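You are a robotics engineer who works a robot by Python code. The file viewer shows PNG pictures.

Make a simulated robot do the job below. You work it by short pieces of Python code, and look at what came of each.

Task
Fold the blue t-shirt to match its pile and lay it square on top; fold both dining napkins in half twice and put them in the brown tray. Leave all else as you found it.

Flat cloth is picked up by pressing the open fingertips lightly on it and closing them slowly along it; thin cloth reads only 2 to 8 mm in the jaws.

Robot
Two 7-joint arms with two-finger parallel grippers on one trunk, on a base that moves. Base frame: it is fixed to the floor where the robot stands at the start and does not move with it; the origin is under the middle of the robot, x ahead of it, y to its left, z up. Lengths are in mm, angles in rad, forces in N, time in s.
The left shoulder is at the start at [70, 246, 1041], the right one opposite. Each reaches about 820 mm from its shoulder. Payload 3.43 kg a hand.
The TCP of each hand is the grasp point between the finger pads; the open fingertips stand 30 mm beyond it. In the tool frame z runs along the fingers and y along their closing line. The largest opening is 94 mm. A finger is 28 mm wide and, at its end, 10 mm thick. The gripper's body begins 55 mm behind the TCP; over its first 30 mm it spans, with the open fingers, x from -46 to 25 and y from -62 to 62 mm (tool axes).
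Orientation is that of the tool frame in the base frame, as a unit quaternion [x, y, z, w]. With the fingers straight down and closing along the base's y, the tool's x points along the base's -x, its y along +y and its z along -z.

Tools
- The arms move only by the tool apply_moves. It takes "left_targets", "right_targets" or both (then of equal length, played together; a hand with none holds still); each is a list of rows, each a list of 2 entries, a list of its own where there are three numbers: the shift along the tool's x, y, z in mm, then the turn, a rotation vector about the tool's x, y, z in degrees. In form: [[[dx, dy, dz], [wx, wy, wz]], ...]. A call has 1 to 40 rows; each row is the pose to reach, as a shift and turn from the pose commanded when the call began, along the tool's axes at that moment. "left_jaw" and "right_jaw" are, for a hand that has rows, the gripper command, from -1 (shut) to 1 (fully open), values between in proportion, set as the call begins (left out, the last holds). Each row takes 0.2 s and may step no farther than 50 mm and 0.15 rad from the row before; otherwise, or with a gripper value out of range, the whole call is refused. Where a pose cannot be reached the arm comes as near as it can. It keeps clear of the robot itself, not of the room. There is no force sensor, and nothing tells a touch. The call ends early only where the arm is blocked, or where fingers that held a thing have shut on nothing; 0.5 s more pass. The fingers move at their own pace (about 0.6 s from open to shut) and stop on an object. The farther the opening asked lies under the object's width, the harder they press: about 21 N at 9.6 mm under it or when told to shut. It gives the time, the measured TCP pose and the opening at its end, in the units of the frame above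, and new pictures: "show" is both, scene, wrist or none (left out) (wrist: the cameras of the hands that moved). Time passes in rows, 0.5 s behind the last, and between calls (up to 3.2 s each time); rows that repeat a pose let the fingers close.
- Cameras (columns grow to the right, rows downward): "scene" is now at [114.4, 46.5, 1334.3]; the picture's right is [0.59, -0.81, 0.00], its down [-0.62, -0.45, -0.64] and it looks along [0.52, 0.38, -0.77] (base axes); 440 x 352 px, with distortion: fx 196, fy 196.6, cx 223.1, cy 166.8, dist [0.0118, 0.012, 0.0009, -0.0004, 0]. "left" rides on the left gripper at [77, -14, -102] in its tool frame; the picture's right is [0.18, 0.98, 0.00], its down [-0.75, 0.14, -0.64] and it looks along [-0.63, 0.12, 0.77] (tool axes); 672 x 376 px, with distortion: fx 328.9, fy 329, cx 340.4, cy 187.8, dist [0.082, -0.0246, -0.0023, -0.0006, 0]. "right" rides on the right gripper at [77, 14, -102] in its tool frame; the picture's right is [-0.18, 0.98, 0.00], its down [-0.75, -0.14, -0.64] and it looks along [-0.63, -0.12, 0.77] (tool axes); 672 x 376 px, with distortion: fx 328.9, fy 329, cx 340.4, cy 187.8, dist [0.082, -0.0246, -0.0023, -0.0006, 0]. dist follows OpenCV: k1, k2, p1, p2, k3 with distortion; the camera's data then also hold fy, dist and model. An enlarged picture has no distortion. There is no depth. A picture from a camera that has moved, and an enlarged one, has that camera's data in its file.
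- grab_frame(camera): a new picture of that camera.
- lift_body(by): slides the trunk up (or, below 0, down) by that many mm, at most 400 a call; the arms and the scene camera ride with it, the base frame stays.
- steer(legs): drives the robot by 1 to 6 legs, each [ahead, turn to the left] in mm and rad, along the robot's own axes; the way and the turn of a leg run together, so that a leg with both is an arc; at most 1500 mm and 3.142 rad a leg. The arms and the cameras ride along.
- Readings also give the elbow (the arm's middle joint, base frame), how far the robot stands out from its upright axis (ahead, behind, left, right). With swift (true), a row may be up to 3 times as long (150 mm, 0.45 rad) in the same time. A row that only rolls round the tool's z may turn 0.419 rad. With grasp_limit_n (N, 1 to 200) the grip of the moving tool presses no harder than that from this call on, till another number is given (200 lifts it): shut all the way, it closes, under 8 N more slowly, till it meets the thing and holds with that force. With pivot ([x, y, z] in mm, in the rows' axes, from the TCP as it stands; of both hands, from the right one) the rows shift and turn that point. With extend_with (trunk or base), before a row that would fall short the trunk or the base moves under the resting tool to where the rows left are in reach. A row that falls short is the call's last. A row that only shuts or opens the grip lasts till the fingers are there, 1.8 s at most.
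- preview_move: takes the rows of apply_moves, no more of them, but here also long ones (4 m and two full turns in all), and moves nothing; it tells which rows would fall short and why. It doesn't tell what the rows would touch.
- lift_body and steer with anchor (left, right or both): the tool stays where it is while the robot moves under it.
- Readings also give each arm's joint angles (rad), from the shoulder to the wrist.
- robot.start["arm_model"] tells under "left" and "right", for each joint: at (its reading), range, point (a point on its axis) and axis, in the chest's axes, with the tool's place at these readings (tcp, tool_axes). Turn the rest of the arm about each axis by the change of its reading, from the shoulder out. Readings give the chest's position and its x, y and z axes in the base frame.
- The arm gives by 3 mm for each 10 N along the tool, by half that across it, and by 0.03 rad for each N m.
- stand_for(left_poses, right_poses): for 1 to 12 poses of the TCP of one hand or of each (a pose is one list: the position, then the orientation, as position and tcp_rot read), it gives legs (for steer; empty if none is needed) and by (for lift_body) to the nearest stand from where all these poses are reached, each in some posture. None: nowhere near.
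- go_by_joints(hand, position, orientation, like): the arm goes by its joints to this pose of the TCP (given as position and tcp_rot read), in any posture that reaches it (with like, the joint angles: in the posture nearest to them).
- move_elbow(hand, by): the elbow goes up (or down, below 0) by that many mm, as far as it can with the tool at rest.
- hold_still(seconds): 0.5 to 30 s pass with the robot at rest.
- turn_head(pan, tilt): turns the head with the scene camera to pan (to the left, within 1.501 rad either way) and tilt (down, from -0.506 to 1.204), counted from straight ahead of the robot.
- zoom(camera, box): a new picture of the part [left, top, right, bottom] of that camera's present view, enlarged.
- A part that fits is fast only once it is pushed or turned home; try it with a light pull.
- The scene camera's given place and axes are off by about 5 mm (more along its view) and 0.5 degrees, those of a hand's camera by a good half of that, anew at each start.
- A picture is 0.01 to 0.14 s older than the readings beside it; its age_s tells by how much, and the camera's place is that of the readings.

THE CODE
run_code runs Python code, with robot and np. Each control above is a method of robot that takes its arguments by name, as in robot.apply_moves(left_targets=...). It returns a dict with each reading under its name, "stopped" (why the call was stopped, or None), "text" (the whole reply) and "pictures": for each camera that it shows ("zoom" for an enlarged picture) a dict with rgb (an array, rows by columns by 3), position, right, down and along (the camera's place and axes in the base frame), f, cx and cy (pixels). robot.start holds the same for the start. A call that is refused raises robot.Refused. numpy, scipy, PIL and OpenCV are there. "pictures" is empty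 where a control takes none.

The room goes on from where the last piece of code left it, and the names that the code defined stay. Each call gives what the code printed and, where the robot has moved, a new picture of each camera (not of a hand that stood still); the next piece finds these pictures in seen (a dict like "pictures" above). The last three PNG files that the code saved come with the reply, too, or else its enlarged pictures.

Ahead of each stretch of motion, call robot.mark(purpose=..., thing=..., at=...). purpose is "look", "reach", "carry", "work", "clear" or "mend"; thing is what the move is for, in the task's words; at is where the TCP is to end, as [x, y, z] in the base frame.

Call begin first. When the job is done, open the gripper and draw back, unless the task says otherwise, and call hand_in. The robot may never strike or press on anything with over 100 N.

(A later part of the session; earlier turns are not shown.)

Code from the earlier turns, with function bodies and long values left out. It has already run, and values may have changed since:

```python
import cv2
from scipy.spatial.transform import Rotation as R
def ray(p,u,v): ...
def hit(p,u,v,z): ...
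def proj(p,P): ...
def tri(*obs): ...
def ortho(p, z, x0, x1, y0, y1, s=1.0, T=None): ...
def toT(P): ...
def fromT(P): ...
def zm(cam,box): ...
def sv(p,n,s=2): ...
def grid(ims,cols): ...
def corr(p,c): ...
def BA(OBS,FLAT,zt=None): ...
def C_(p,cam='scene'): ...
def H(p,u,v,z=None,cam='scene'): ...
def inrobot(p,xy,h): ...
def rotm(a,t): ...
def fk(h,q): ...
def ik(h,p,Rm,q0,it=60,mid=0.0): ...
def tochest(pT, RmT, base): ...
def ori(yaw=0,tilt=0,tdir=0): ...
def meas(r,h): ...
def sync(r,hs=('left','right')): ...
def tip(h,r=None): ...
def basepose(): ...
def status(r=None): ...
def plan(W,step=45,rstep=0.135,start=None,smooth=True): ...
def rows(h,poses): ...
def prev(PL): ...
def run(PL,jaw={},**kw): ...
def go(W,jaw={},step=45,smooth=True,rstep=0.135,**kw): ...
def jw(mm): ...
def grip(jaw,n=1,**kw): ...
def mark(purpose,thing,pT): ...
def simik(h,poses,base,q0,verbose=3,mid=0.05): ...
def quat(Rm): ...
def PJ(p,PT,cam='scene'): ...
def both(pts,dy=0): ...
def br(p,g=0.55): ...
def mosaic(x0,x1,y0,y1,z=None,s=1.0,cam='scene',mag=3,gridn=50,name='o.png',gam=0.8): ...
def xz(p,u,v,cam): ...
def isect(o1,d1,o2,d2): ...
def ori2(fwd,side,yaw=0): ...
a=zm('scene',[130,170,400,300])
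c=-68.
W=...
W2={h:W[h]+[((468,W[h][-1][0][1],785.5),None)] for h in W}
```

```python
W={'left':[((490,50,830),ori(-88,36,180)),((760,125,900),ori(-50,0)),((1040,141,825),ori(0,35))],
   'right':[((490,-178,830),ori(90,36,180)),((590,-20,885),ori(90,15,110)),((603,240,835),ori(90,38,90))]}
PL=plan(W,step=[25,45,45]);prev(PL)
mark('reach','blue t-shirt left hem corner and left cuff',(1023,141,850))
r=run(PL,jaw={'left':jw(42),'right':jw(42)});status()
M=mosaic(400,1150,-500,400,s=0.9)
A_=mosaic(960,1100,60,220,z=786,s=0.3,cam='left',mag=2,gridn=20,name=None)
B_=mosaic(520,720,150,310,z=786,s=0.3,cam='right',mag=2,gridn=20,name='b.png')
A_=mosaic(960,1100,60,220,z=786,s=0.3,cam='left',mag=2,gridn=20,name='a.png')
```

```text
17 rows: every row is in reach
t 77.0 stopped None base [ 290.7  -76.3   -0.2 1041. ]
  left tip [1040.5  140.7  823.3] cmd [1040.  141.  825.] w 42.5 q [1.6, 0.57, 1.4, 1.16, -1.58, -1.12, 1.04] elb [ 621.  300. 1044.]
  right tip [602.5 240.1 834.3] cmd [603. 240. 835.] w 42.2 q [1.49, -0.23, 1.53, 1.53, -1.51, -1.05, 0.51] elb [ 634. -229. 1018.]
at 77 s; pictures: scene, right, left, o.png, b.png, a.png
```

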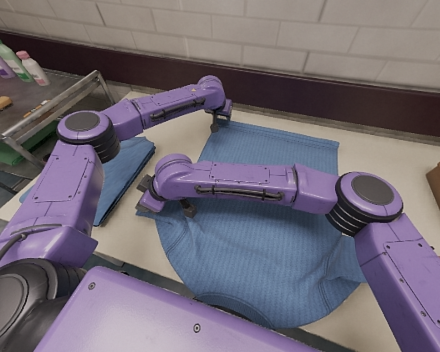

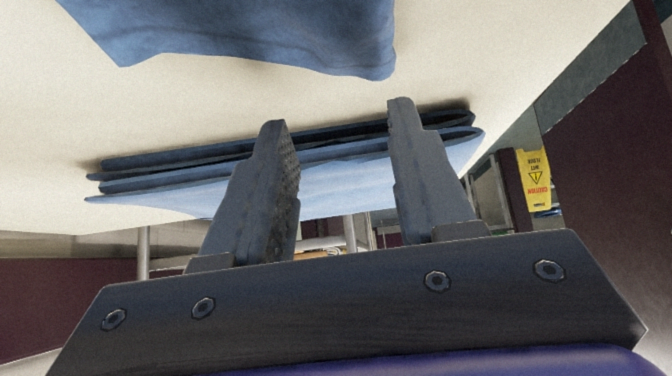

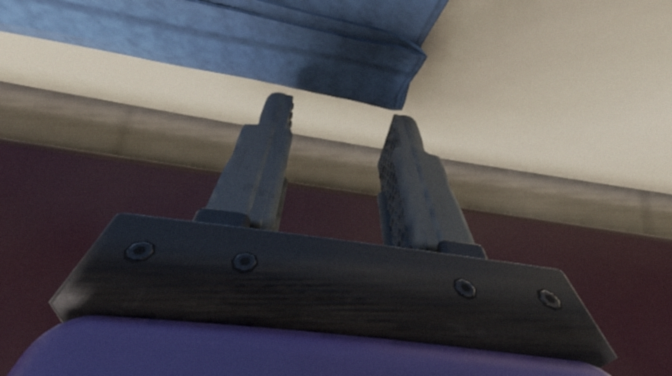

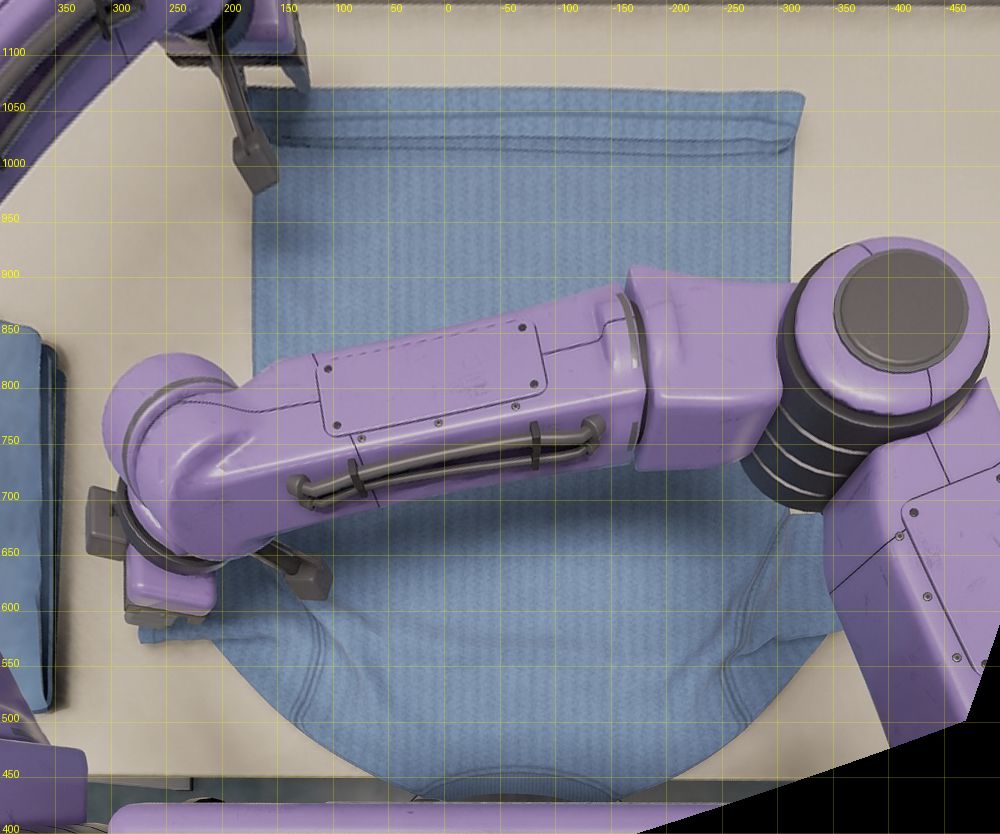

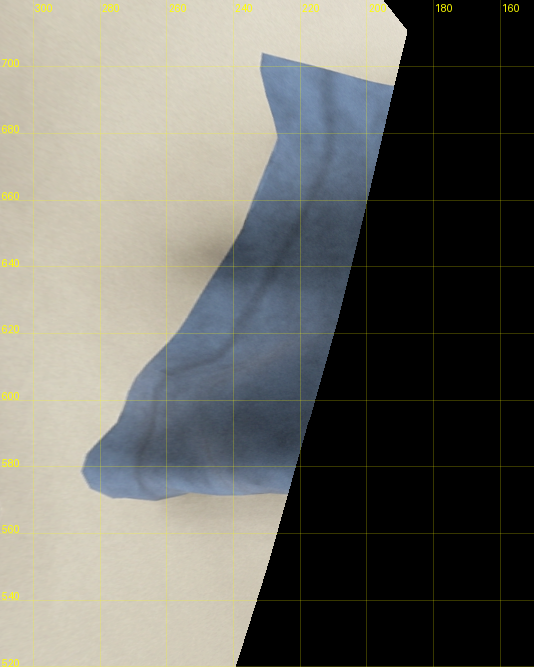

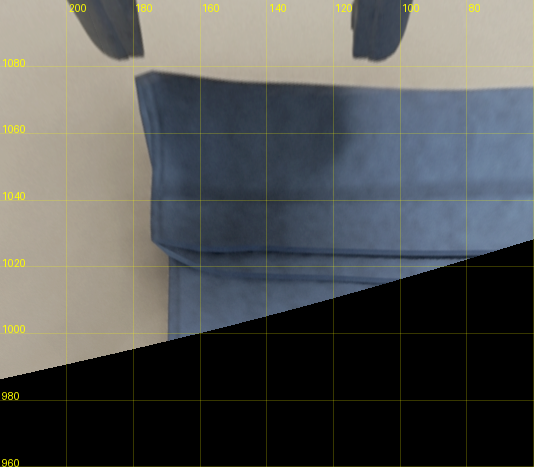

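```python
ZP=zm('right',[70,80,500,240]);sv(ZP['rgb'][::-1,::-1],'a.png',1.6)
mark('reach','blue t-shirt left hem corner and left cuff',(1031,137,814))
r=go({'left':[((1048,137,802),None),((1048,137,789.5),None)],'right':[((603,251,802),None),((603,251,789),None)]},step=[18,7]);status()
```

```text
t 78.1 stopped None base [ 289.1  -77.    -0.2 1041.5]
  left tip [1048.3  136.4  792.4] cmd [1048.   137.   789.5] w 42.5 q [1.55, 0.52, 1.37, 1.08, -1.61, -1.03, 1.02] elb [ 628.  287. 1031.]
  right tip [602.1 251.  792.1] cmd [603. 251. 789.] w 42.2 q [1.42, -0.27, 1.46, 1.45, -1.58, -0.96, 0.47] elb [ 627. -218.  997.]
at 78 s; pictures: scene, right, left, a.png
```

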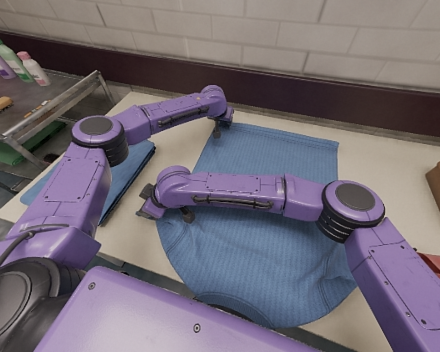

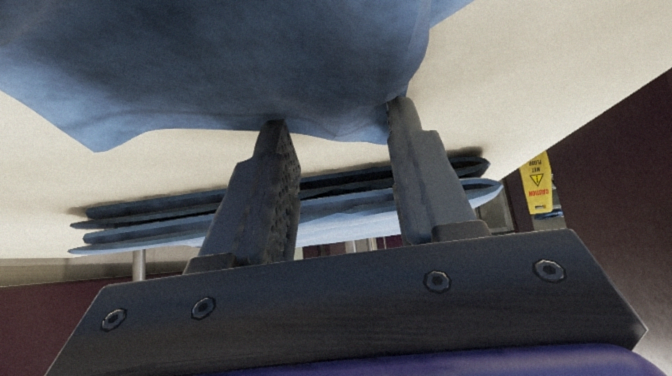

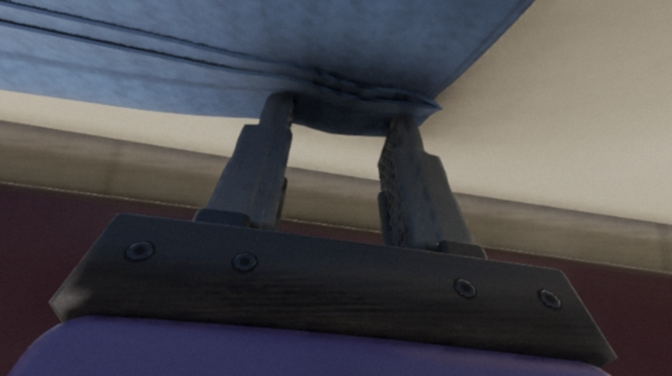

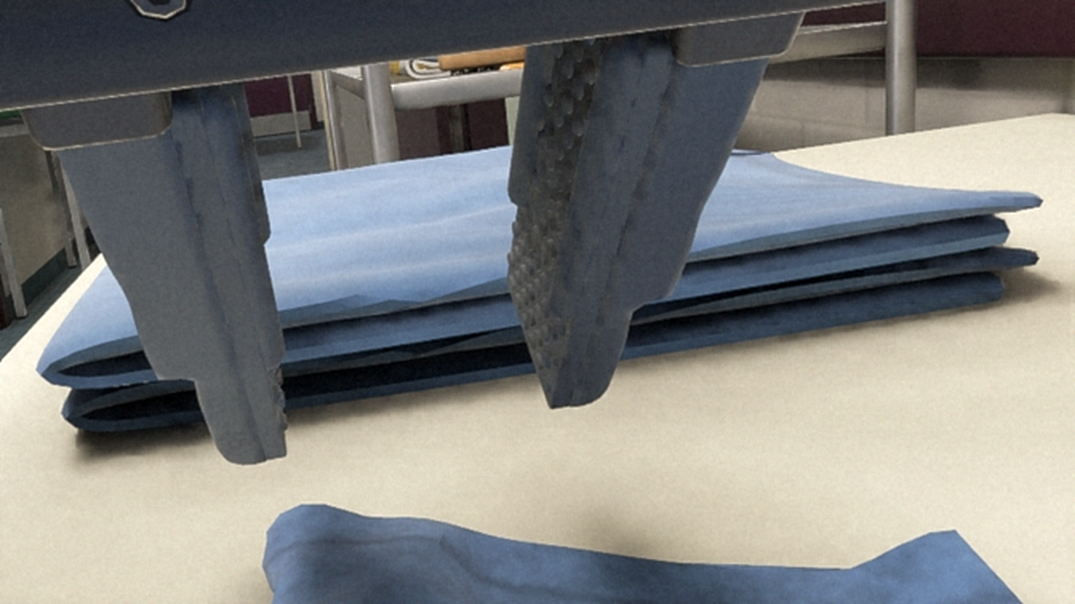

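```python
ZP2=zm('right',[50,130,520,280])
mark('work','blue t-shirt left side',(1031,137,814))
r=grip({'left':-1,'right':-1});status()
M=mosaic(400,1150,-500,400,s=0.9)
```

```text
t 83.3 stopped None base [ 288.9  -77.2   -0.2 1041.2]
  left tip [1047.5  135.9  792.5] cmd [1048.   137.   789.5] w 4.7 q [1.56, 0.52, 1.37, 1.08, -1.61, -1.03, 1.02] elb [ 628.  287. 1032.]
  right tip [601.3 250.9 792. ] cmd [603. 251. 789.] w 6.2 q [1.42, -0.27, 1.46, 1.45, -1.58, -0.97, 0.47] elb [ 627. -218.  998.]
at 83 s; pictures: scene, right, left, o.png
```

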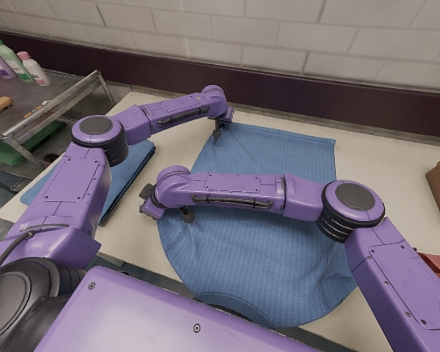

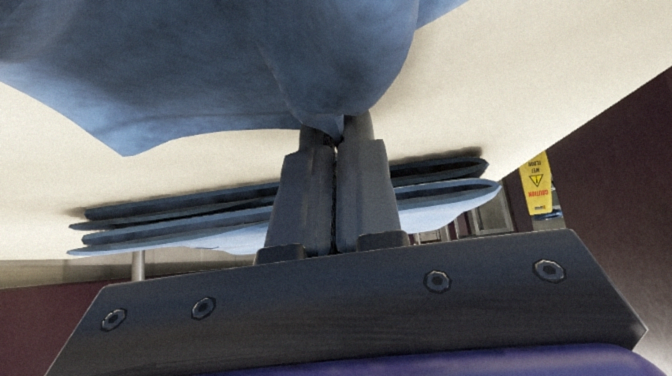

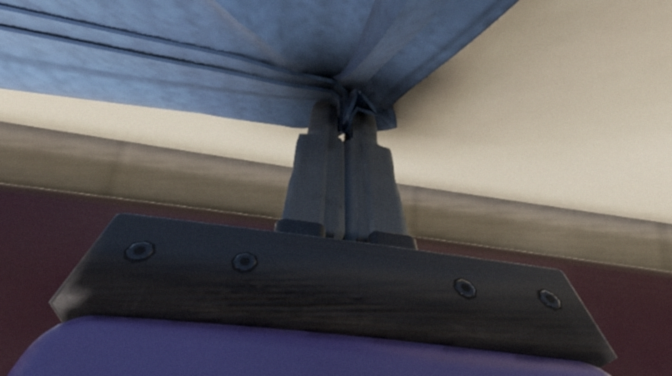

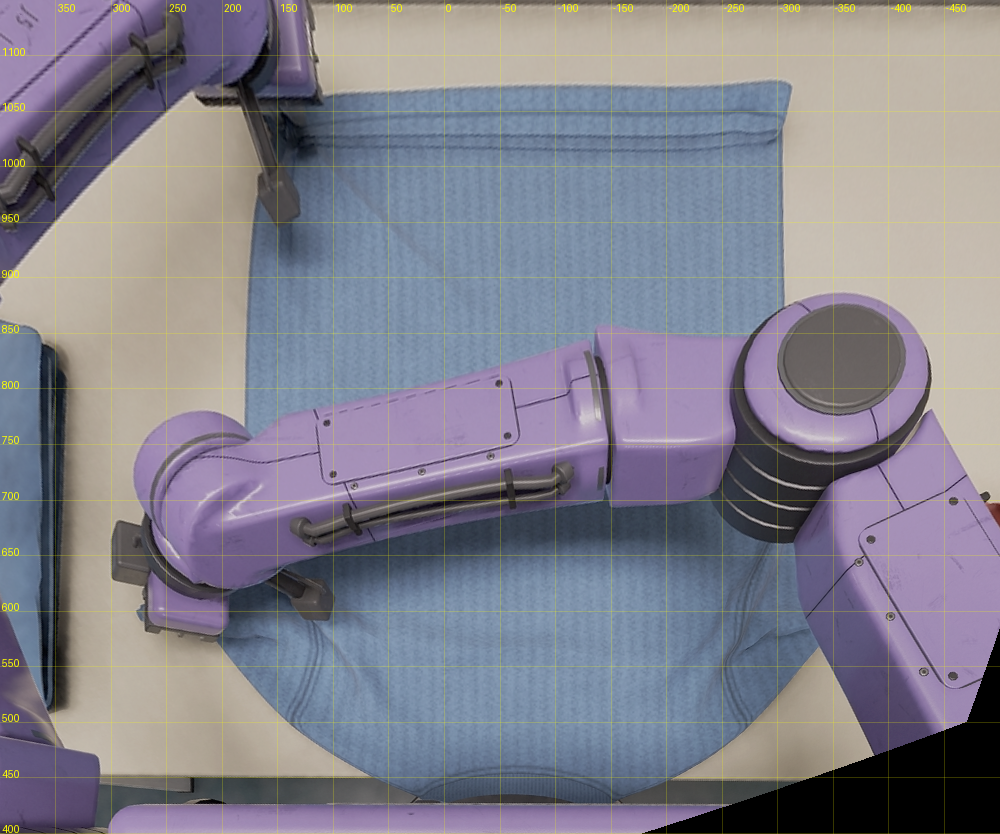

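```python
def lean(yaw,fwd,side): return R.from_euler('x',side,degrees=True).as_matrix()@ori(yaw,fwd,0)
W1={'left':[((1048,132,808),lean(0,35,2)),((1049,112,832),lean(0,35,6)),((1050,82,845),lean(0,36,12))],
    'right':[((600,252,835),lean(90,-3,38)),((592,200,925),lean(90,-10,40)),((587,88,975),lean(90,-16,42))]}
PL=plan(W1,step=[22,35,35]);prev(PL)
mark('work','blue t-shirt left side',(1032,77,869))
r=run(PL);status()
```

```text
9 rows: every row is in reach
t 85.7 stopped None base [ 290.4  -76.1   -0.2 1038.4]
  left tip [1049.5   81.6  844.3] cmd [1050.   82.  845.] w 4.3 q [1.66, 0.32, 1.34, 1.02, -1.62, -1.31, 1.17] elb [ 645.  231. 1057.]
  right tip [586.5  88.3 975.4] cmd [587.  88. 975.] w 5.3 q [1.53, 0.28, 1.87, 1.94, -0.9, -1.32, 0.34] elb [ 646. -376. 1036.]
at 86 s; pictures: scene, right, left
```

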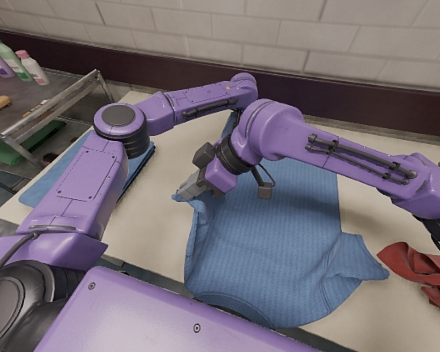

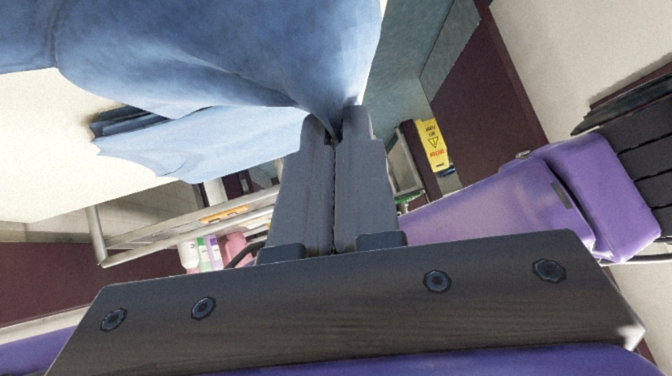

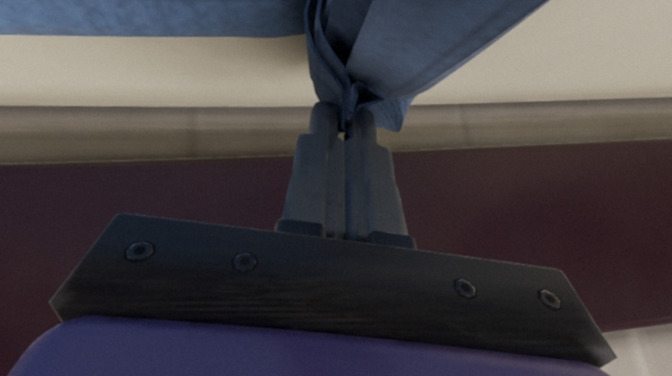

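```python
W1={'left':[((1050,50,838),lean(0,38,22)),((1050,26,812),lean(0,40,32))],
    'right':[((585,-50,925),lean(90,-20,45)),((585,-126,822),lean(90,-22,48))]}
PL=plan(W1,step=[35,28]);prev(PL)
mark('work','blue t-shirt left side',(1031,14,831))
r=run(PL);status()
M=mosaic(400,1150,-500,400,s=0.9)
```

```text
9 rows: every row is in reach
t 89.2 stopped None base [ 290.4  -76.6   -0.2 1041.3]
  left tip [1050.2   25.9  811.2] cmd [1050.   26.  812.] w 4.3 q [1.58, -0.02, 1.17, 0.76, -1.76, -1.42, 1.24] elb [ 650.  136. 1033.]
  right tip [ 584.5 -125.7  821.6] cmd [ 585. -126.  822.] w 5.6 q [0.93, 1.08, 1.96, 2.26, -0.75, -1.33, -0.42] elb [ 494. -566.  954.]
at 89 s; pictures: scene, right, left, o.png
```

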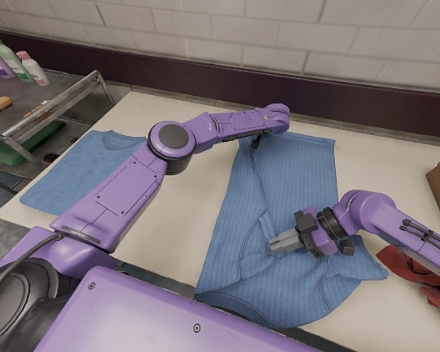

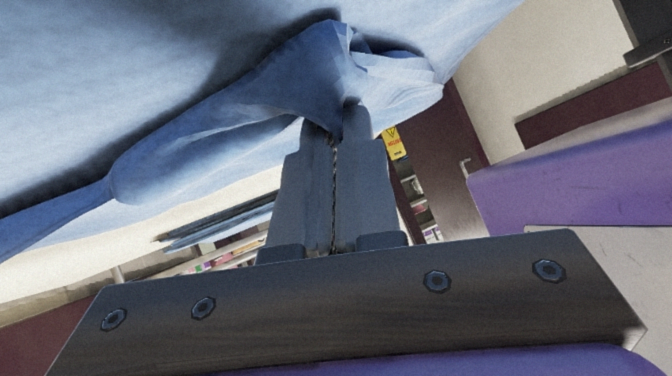

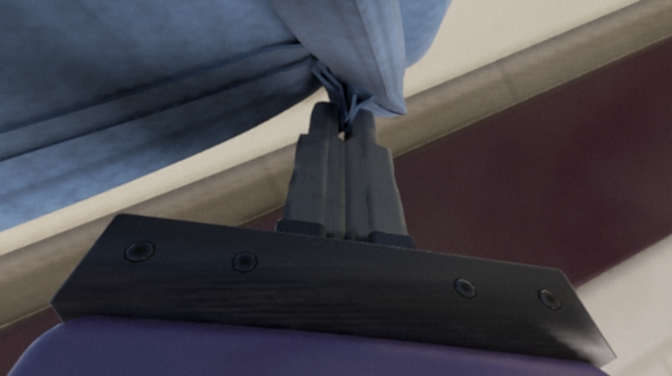

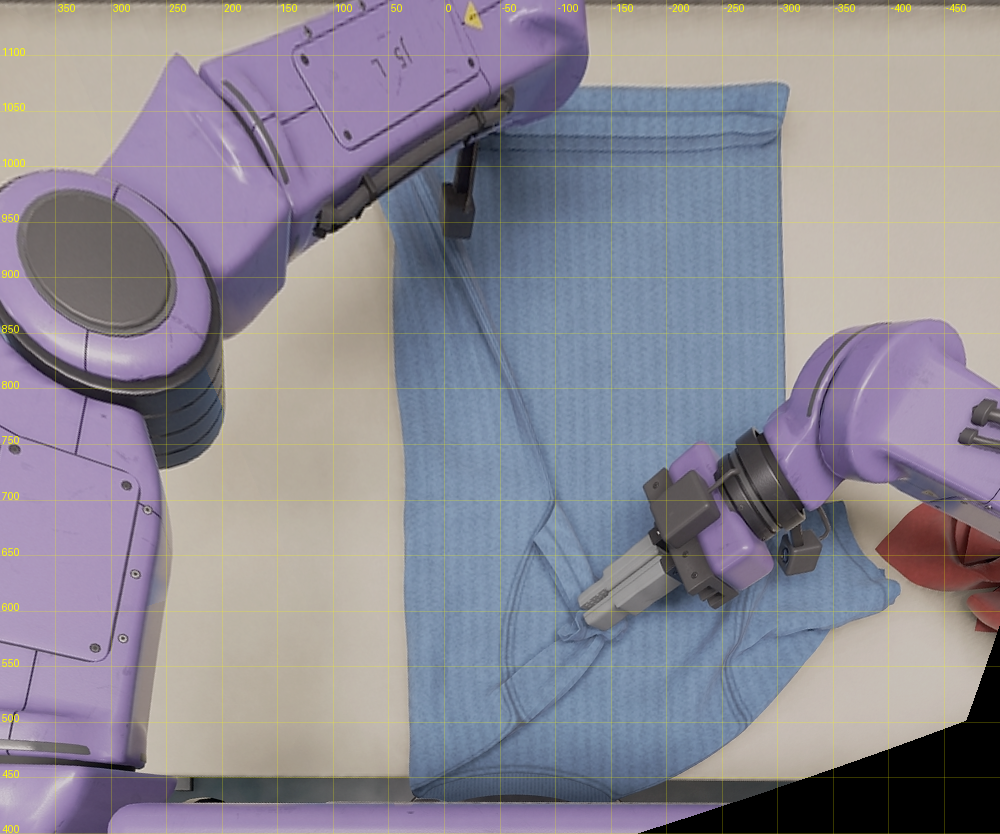

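```python
W1={'left':[((1047,60,838),lean(0,37,18)),((1045,108,836),lean(0,35,6)),((1043,80,840),lean(0,36,14)),((1043,52,822),lean(0,38,24))],
    'right':[((600,0,935),lean(90,-16,42)),((604,140,950),lean(90,-10,38)),((608,70,955),lean(90,-14,40)),((610,-35,868),lean(90,-18,45))]}
PL=plan(W1,step=[38,35,28,25]);prev(PL)
mark('mend','blue t-shirt left side',(1024,42,843))
r=run(PL);status()
M=mosaic(400,1150,-400,300,s=0.8)
```

```text
18 rows: every row is in reach
t 93.3 stopped None base [ 290.4  -76.4   -0.2 1041.1]
  left tip [1043.5   52.3  821.1] cmd [1043.   52.  822.] w 3.7 q [1.63, 0.17, 1.24, 0.96, -1.73, -1.4, 1.26] elb [ 651.  189. 1048.]
  right tip [609.2 -34.6 867.7] cmd [610. -35. 868.] w 5.3 q [1.13, 0.73, 1.92, 2.16, -0.92, -1.33, -0.05] elb [ 575. -497.  951.]
at 94 s; pictures: scene, right, left, o.png
```

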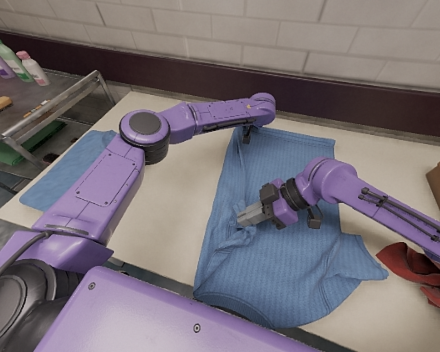

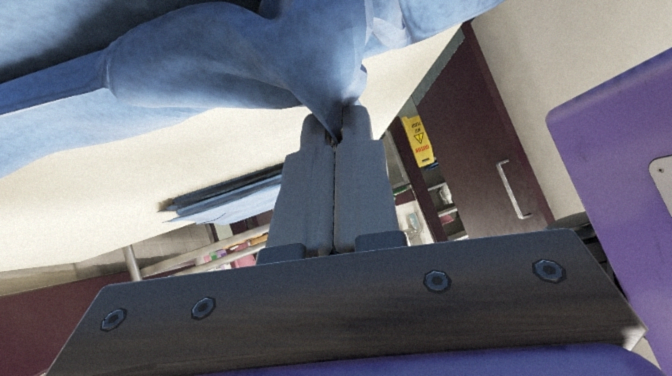

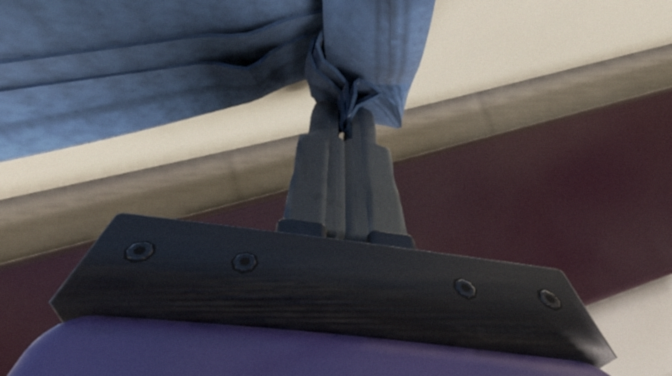

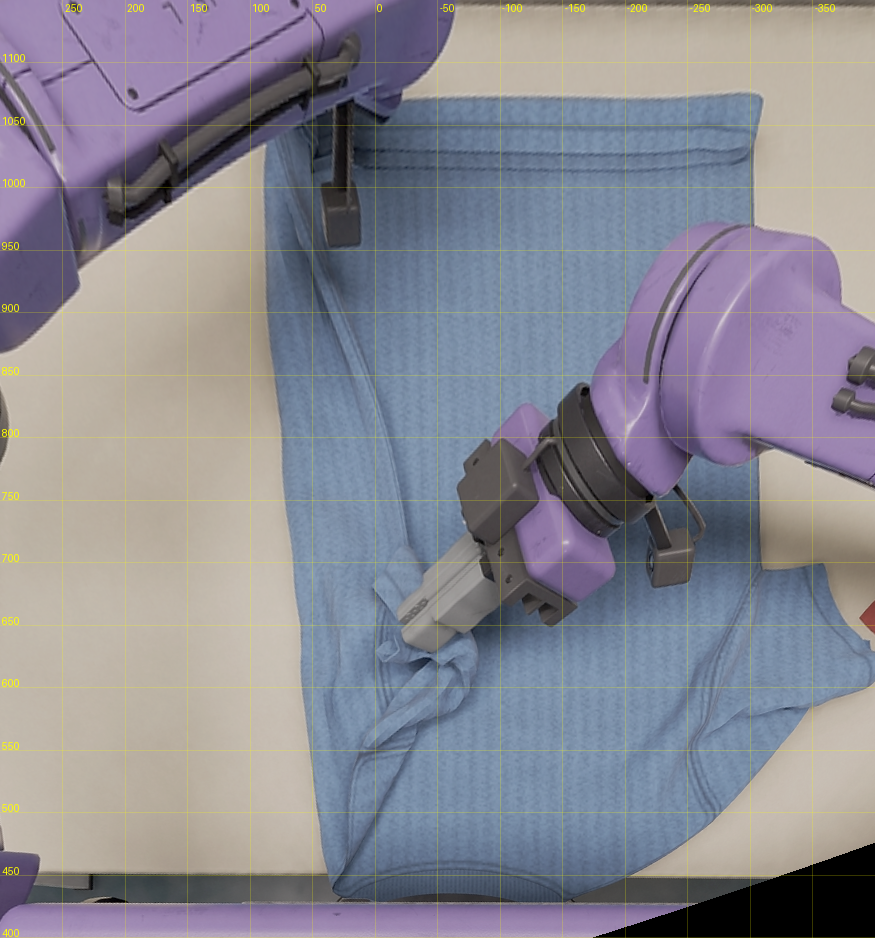

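```python
a=zm('scene',[170,190,330,320]);sv(a,'a.png',2.3)
b_=zm('right',[0,0,500,280]);sv(b_['rgb'][::-1,::-1],'b.png',1.5)
```

```text
at 94 s; pictures: a.png, b.png
```

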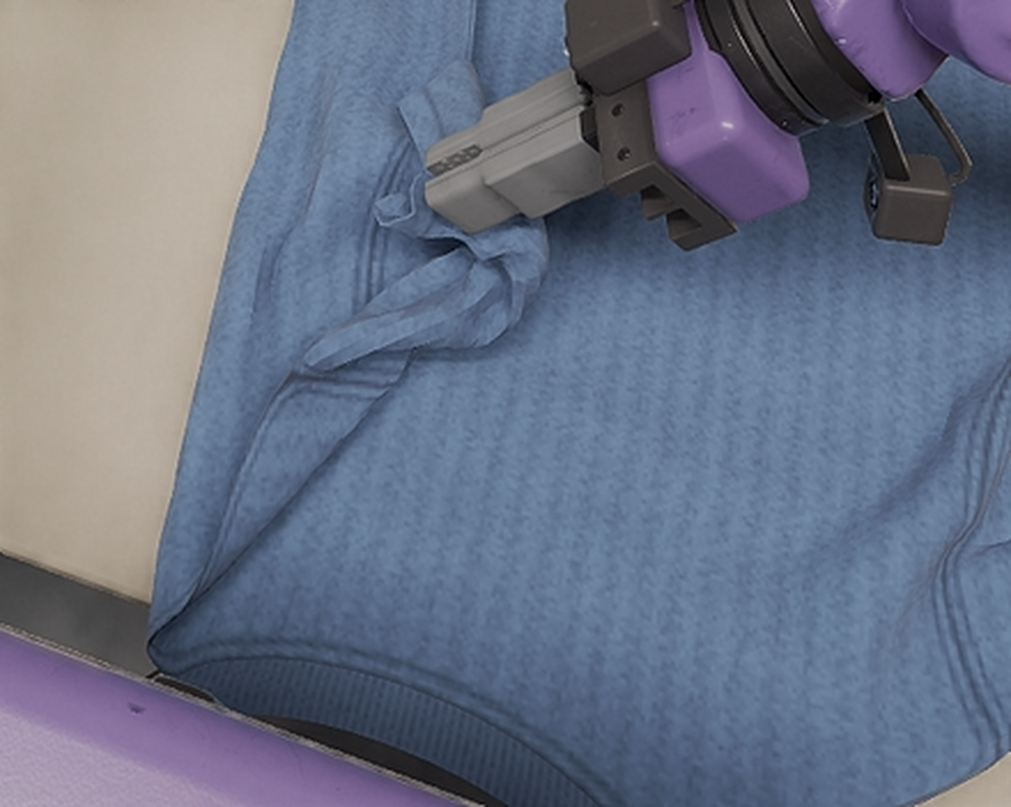

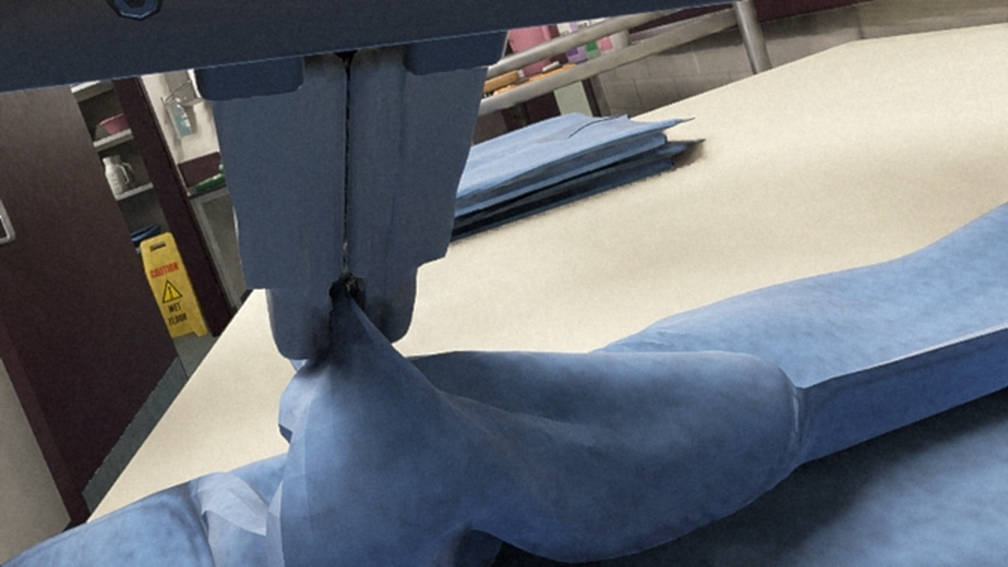

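```python
W1={'left':[((1040,75,836),lean(0,37,16)),((1036,105,832),lean(0,35,8)),((1034,118,826),lean(0,35,6)),((1034,100,835),lean(0,35,10)),((1035,70,836),lean(0,37,18))],
    'right':[((590,40,900),lean(90,-16,40)),((575,150,900),lean(90,-10,36)),((570,240,845),lean(90,-6,36)),((570,140,885),lean(90,-10,46)),((570,20,872),lean(90,-18,52))]}
PL=plan(W1,step=[38,38,30,30,30]);prev(PL)
mark('mend','blue t-shirt left shoulder',(579,-2,889))
r=run(PL);status()
M=mosaic(400,1150,-400,300,s=0.8)
```

```text
17 rows: every row is in reach
t 97.5 stopped None base [ 290.4  -76.4   -0.2 1041.3]
  left tip [1035.5   70.9  835.1] cmd [1035.   70.  836.] w 3.7 q [1.67, 0.29, 1.27, 1.09, -1.68, -1.37, 1.27] elb [ 646.  223. 1061.]
  right tip [569.6  20.2 872.2] cmd [570.  20. 872.] w 5.3 q [1.12, 0.63, 1.84, 2.22, -1.11, -1.1, -0.02] elb [ 588. -471.  939.]
at 98 s; pictures: scene, right, left, o.png
```

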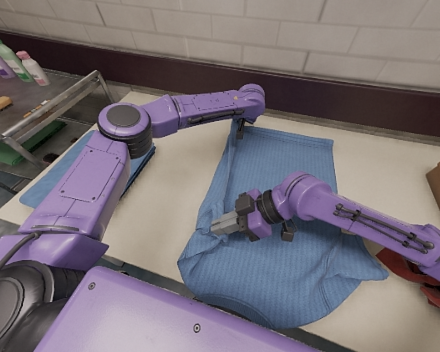

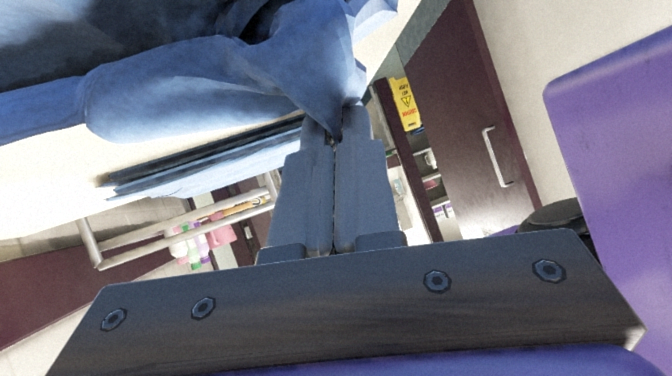

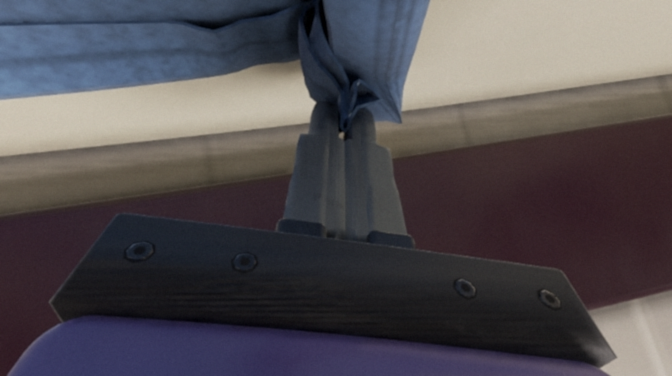

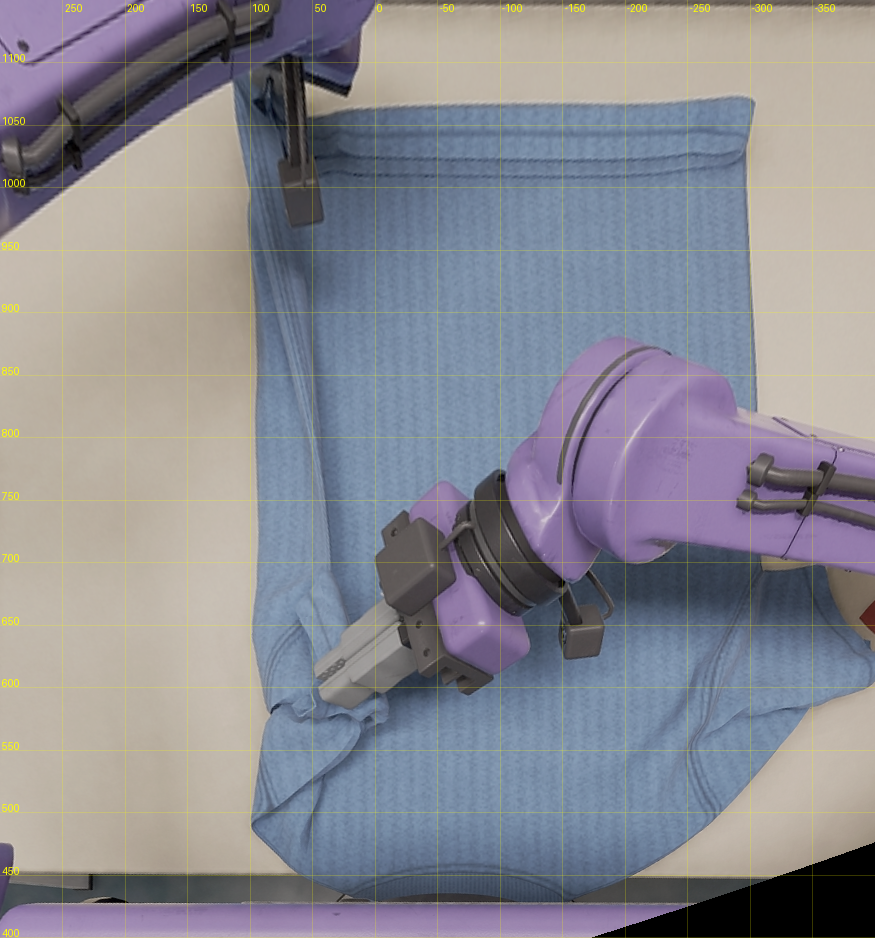

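```python
a=zm('scene',[160,185,320,315]);sv(a,'a.png',2.3)
```

```text
at 98 s; pictures: a.png
```

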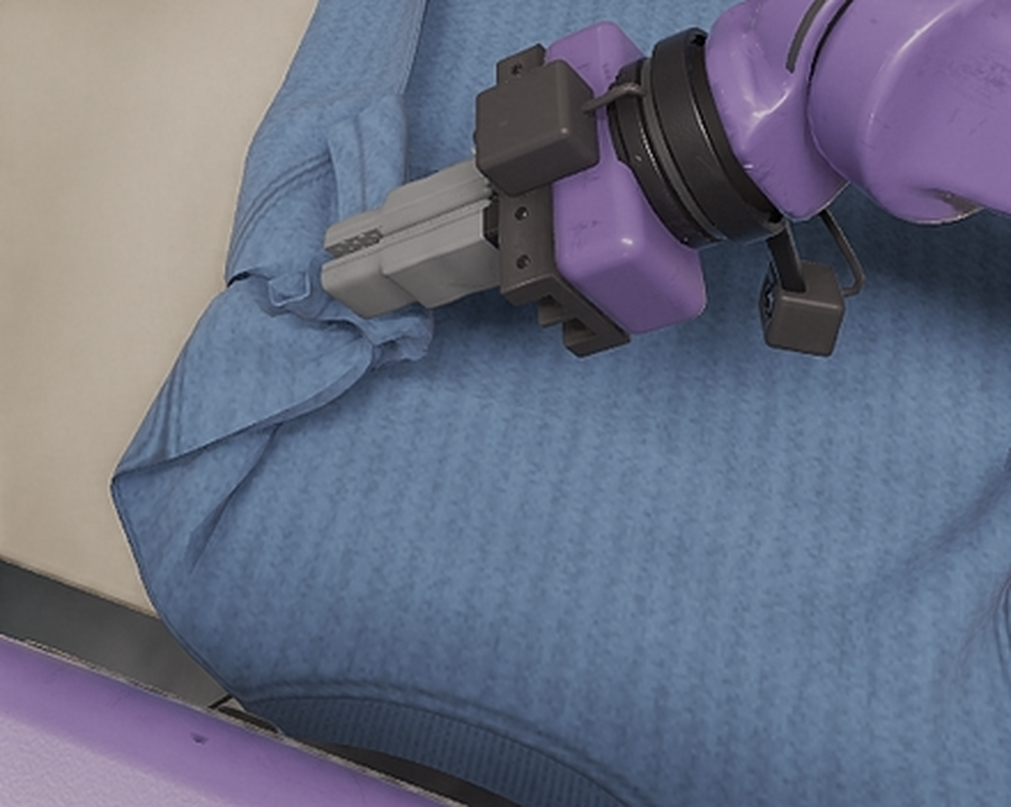

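```python
W1={'left':[((1036,55,829),lean(0,38,24)),((1038,38,812),lean(0,40,32))],
    'right':[((566,-15,866),lean(90,-20,52)),((564,-55,838),lean(90,-22,52))]}
PL=plan(W1,step=20);prev(PL)
mark('work','blue t-shirt left side',(1019,26,831))
r=run(PL);status()
M=mosaic(400,1150,-400,300,s=0.8)
a=zm('scene',[160,185,320,315]);sv(a,'a.png',2.3)
```

```text
5 rows: every row is in reach
t 99.6 stopped None base [ 290.4  -76.4   -0.2 1041.2]
  left tip [1037.7   38.3  811.1] cmd [1038.   38.  812.] w 3.7 q [1.62, 0.07, 1.16, 0.92, -1.77, -1.46, 1.32] elb [ 652.  161. 1043.]
  right tip [563.5 -55.1 838. ] cmd [564. -55. 838.] w 5.3 q [0.99, 0.9, 1.88, 2.29, -0.91, -1.17, -0.31] elb [ 534. -532.  937.]
at 100 s; pictures: scene, right, left, o.png, a.png
```

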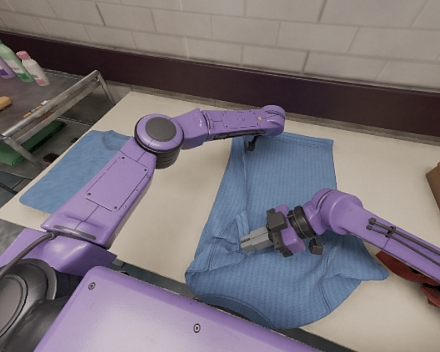

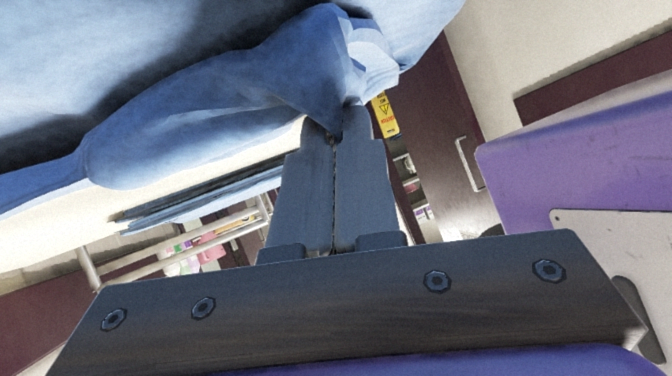

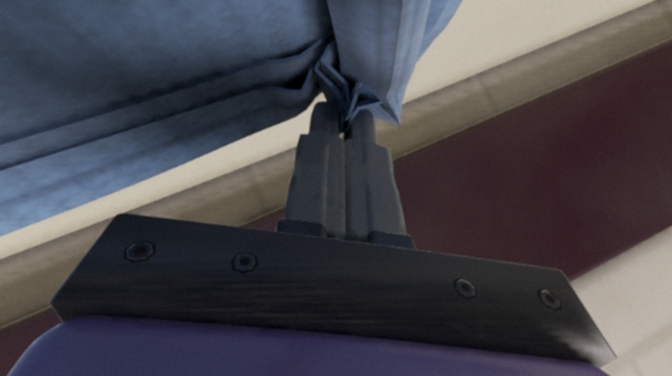

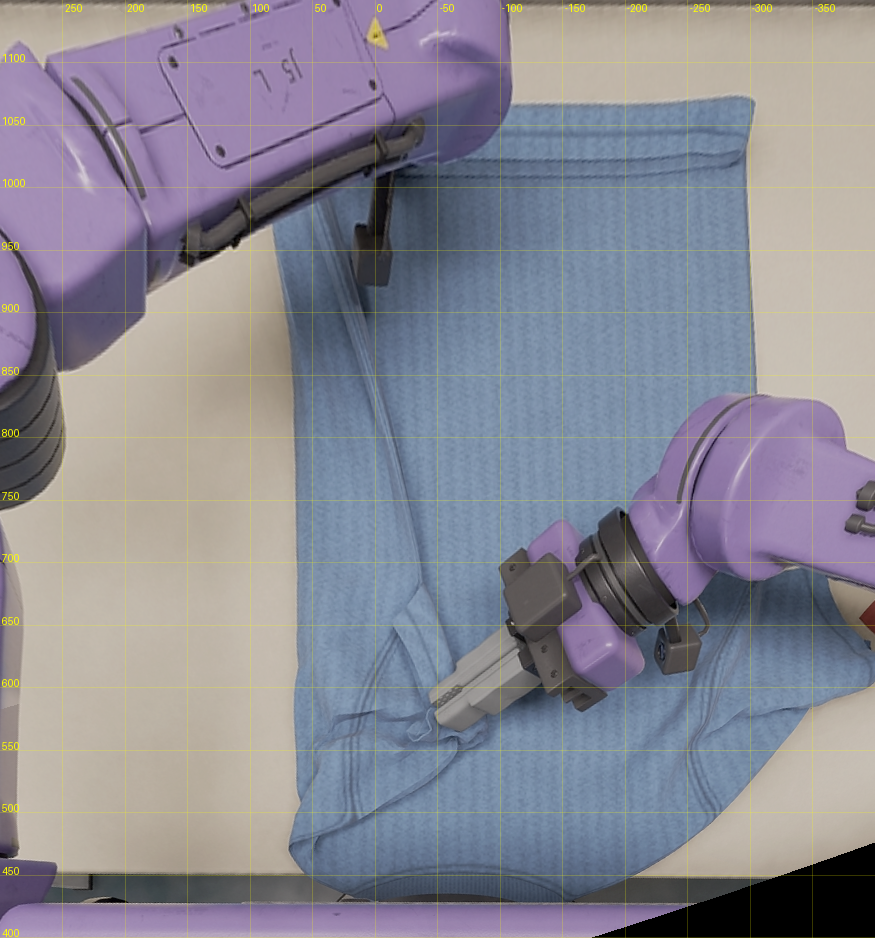

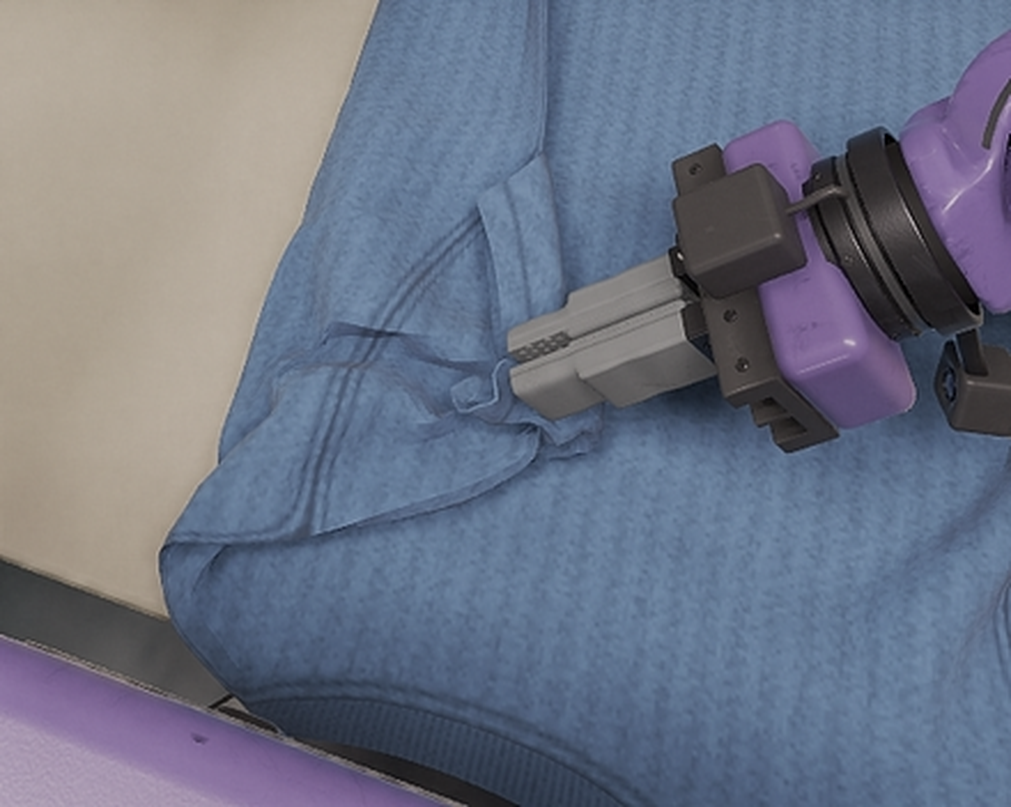

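```python
mark('clear','blue t-shirt left side',(900,60,930))
r=grip({'left':jw(32),'right':jw(36)})
W1={'left':[((1030,8,826),lean(0,38,28)),((990,-5,880),lean(-10,32,15)),((840,130,920),lean(-50,12,0))],
    'right':[((570,-95,845),lean(90,-22,50)),((600,-160,885),lean(80,-16,35)),((760,-330,920),lean(45,5,0))]}
r=go(W1,step=[25,40,45]);status()
M=mosaic(400,1150,-480,300,s=0.8)
```

```text
t 104.5 stopped None base [ 290.6  -76.8   -0.2 1039.8]
  left tip [840.1 129.9 919.8] cmd [840. 130. 920.] w 31.9 q [1.83, 0.87, 1.52, 1.76, -0.94, -1.89, 0.62] elb [ 565.  371. 1091.]
  right tip [ 759.4 -329.7  919.8] cmd [ 760. -330.  920.] w 36.3 q [1.65, 1.09, 1.77, 1.98, -0.73, -2.18, 0.87] elb [ 518. -567. 1058.]
at 105 s; pictures: scene, right, left, o.png
```

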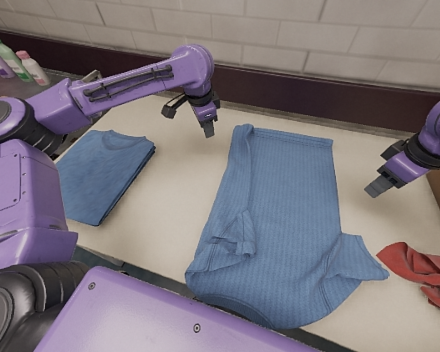

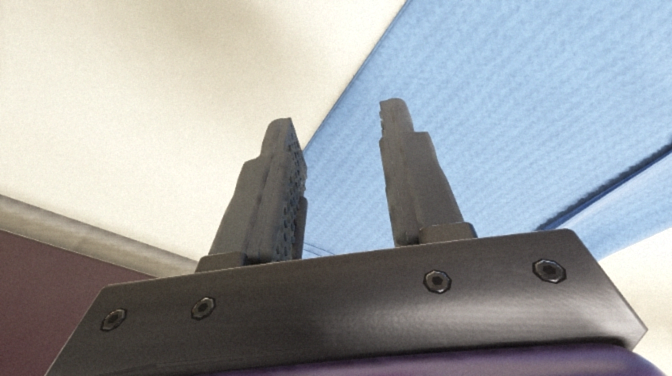

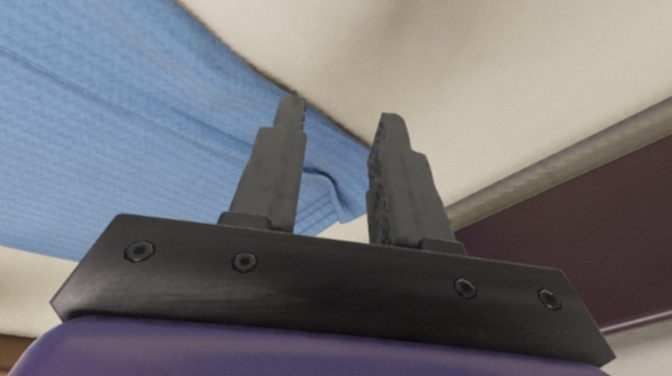

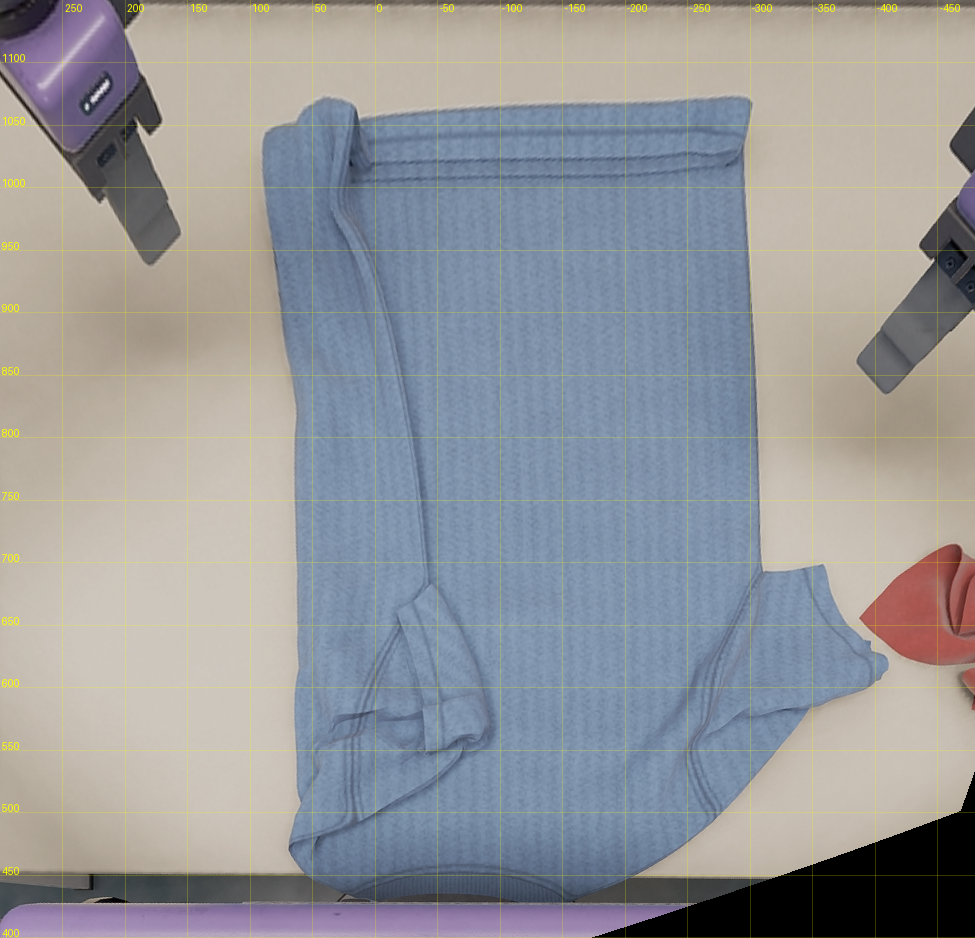

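```python
a=zm('scene',[215,112,285,168]);b_=zm('scene',[180,195,290,283]);c_=zm('scene',[300,220,410,308]);d_=zm('left',[280,140,400,240])
sv(grid([a['rgb'],b_['rgb'],c_['rgb'],cv2.resize(d_['rgb'],None,fx=.65,fy=.65)[:351,:440]],2),'a.png',1.5)
```

```text
at 105 s; pictures: a.png
```

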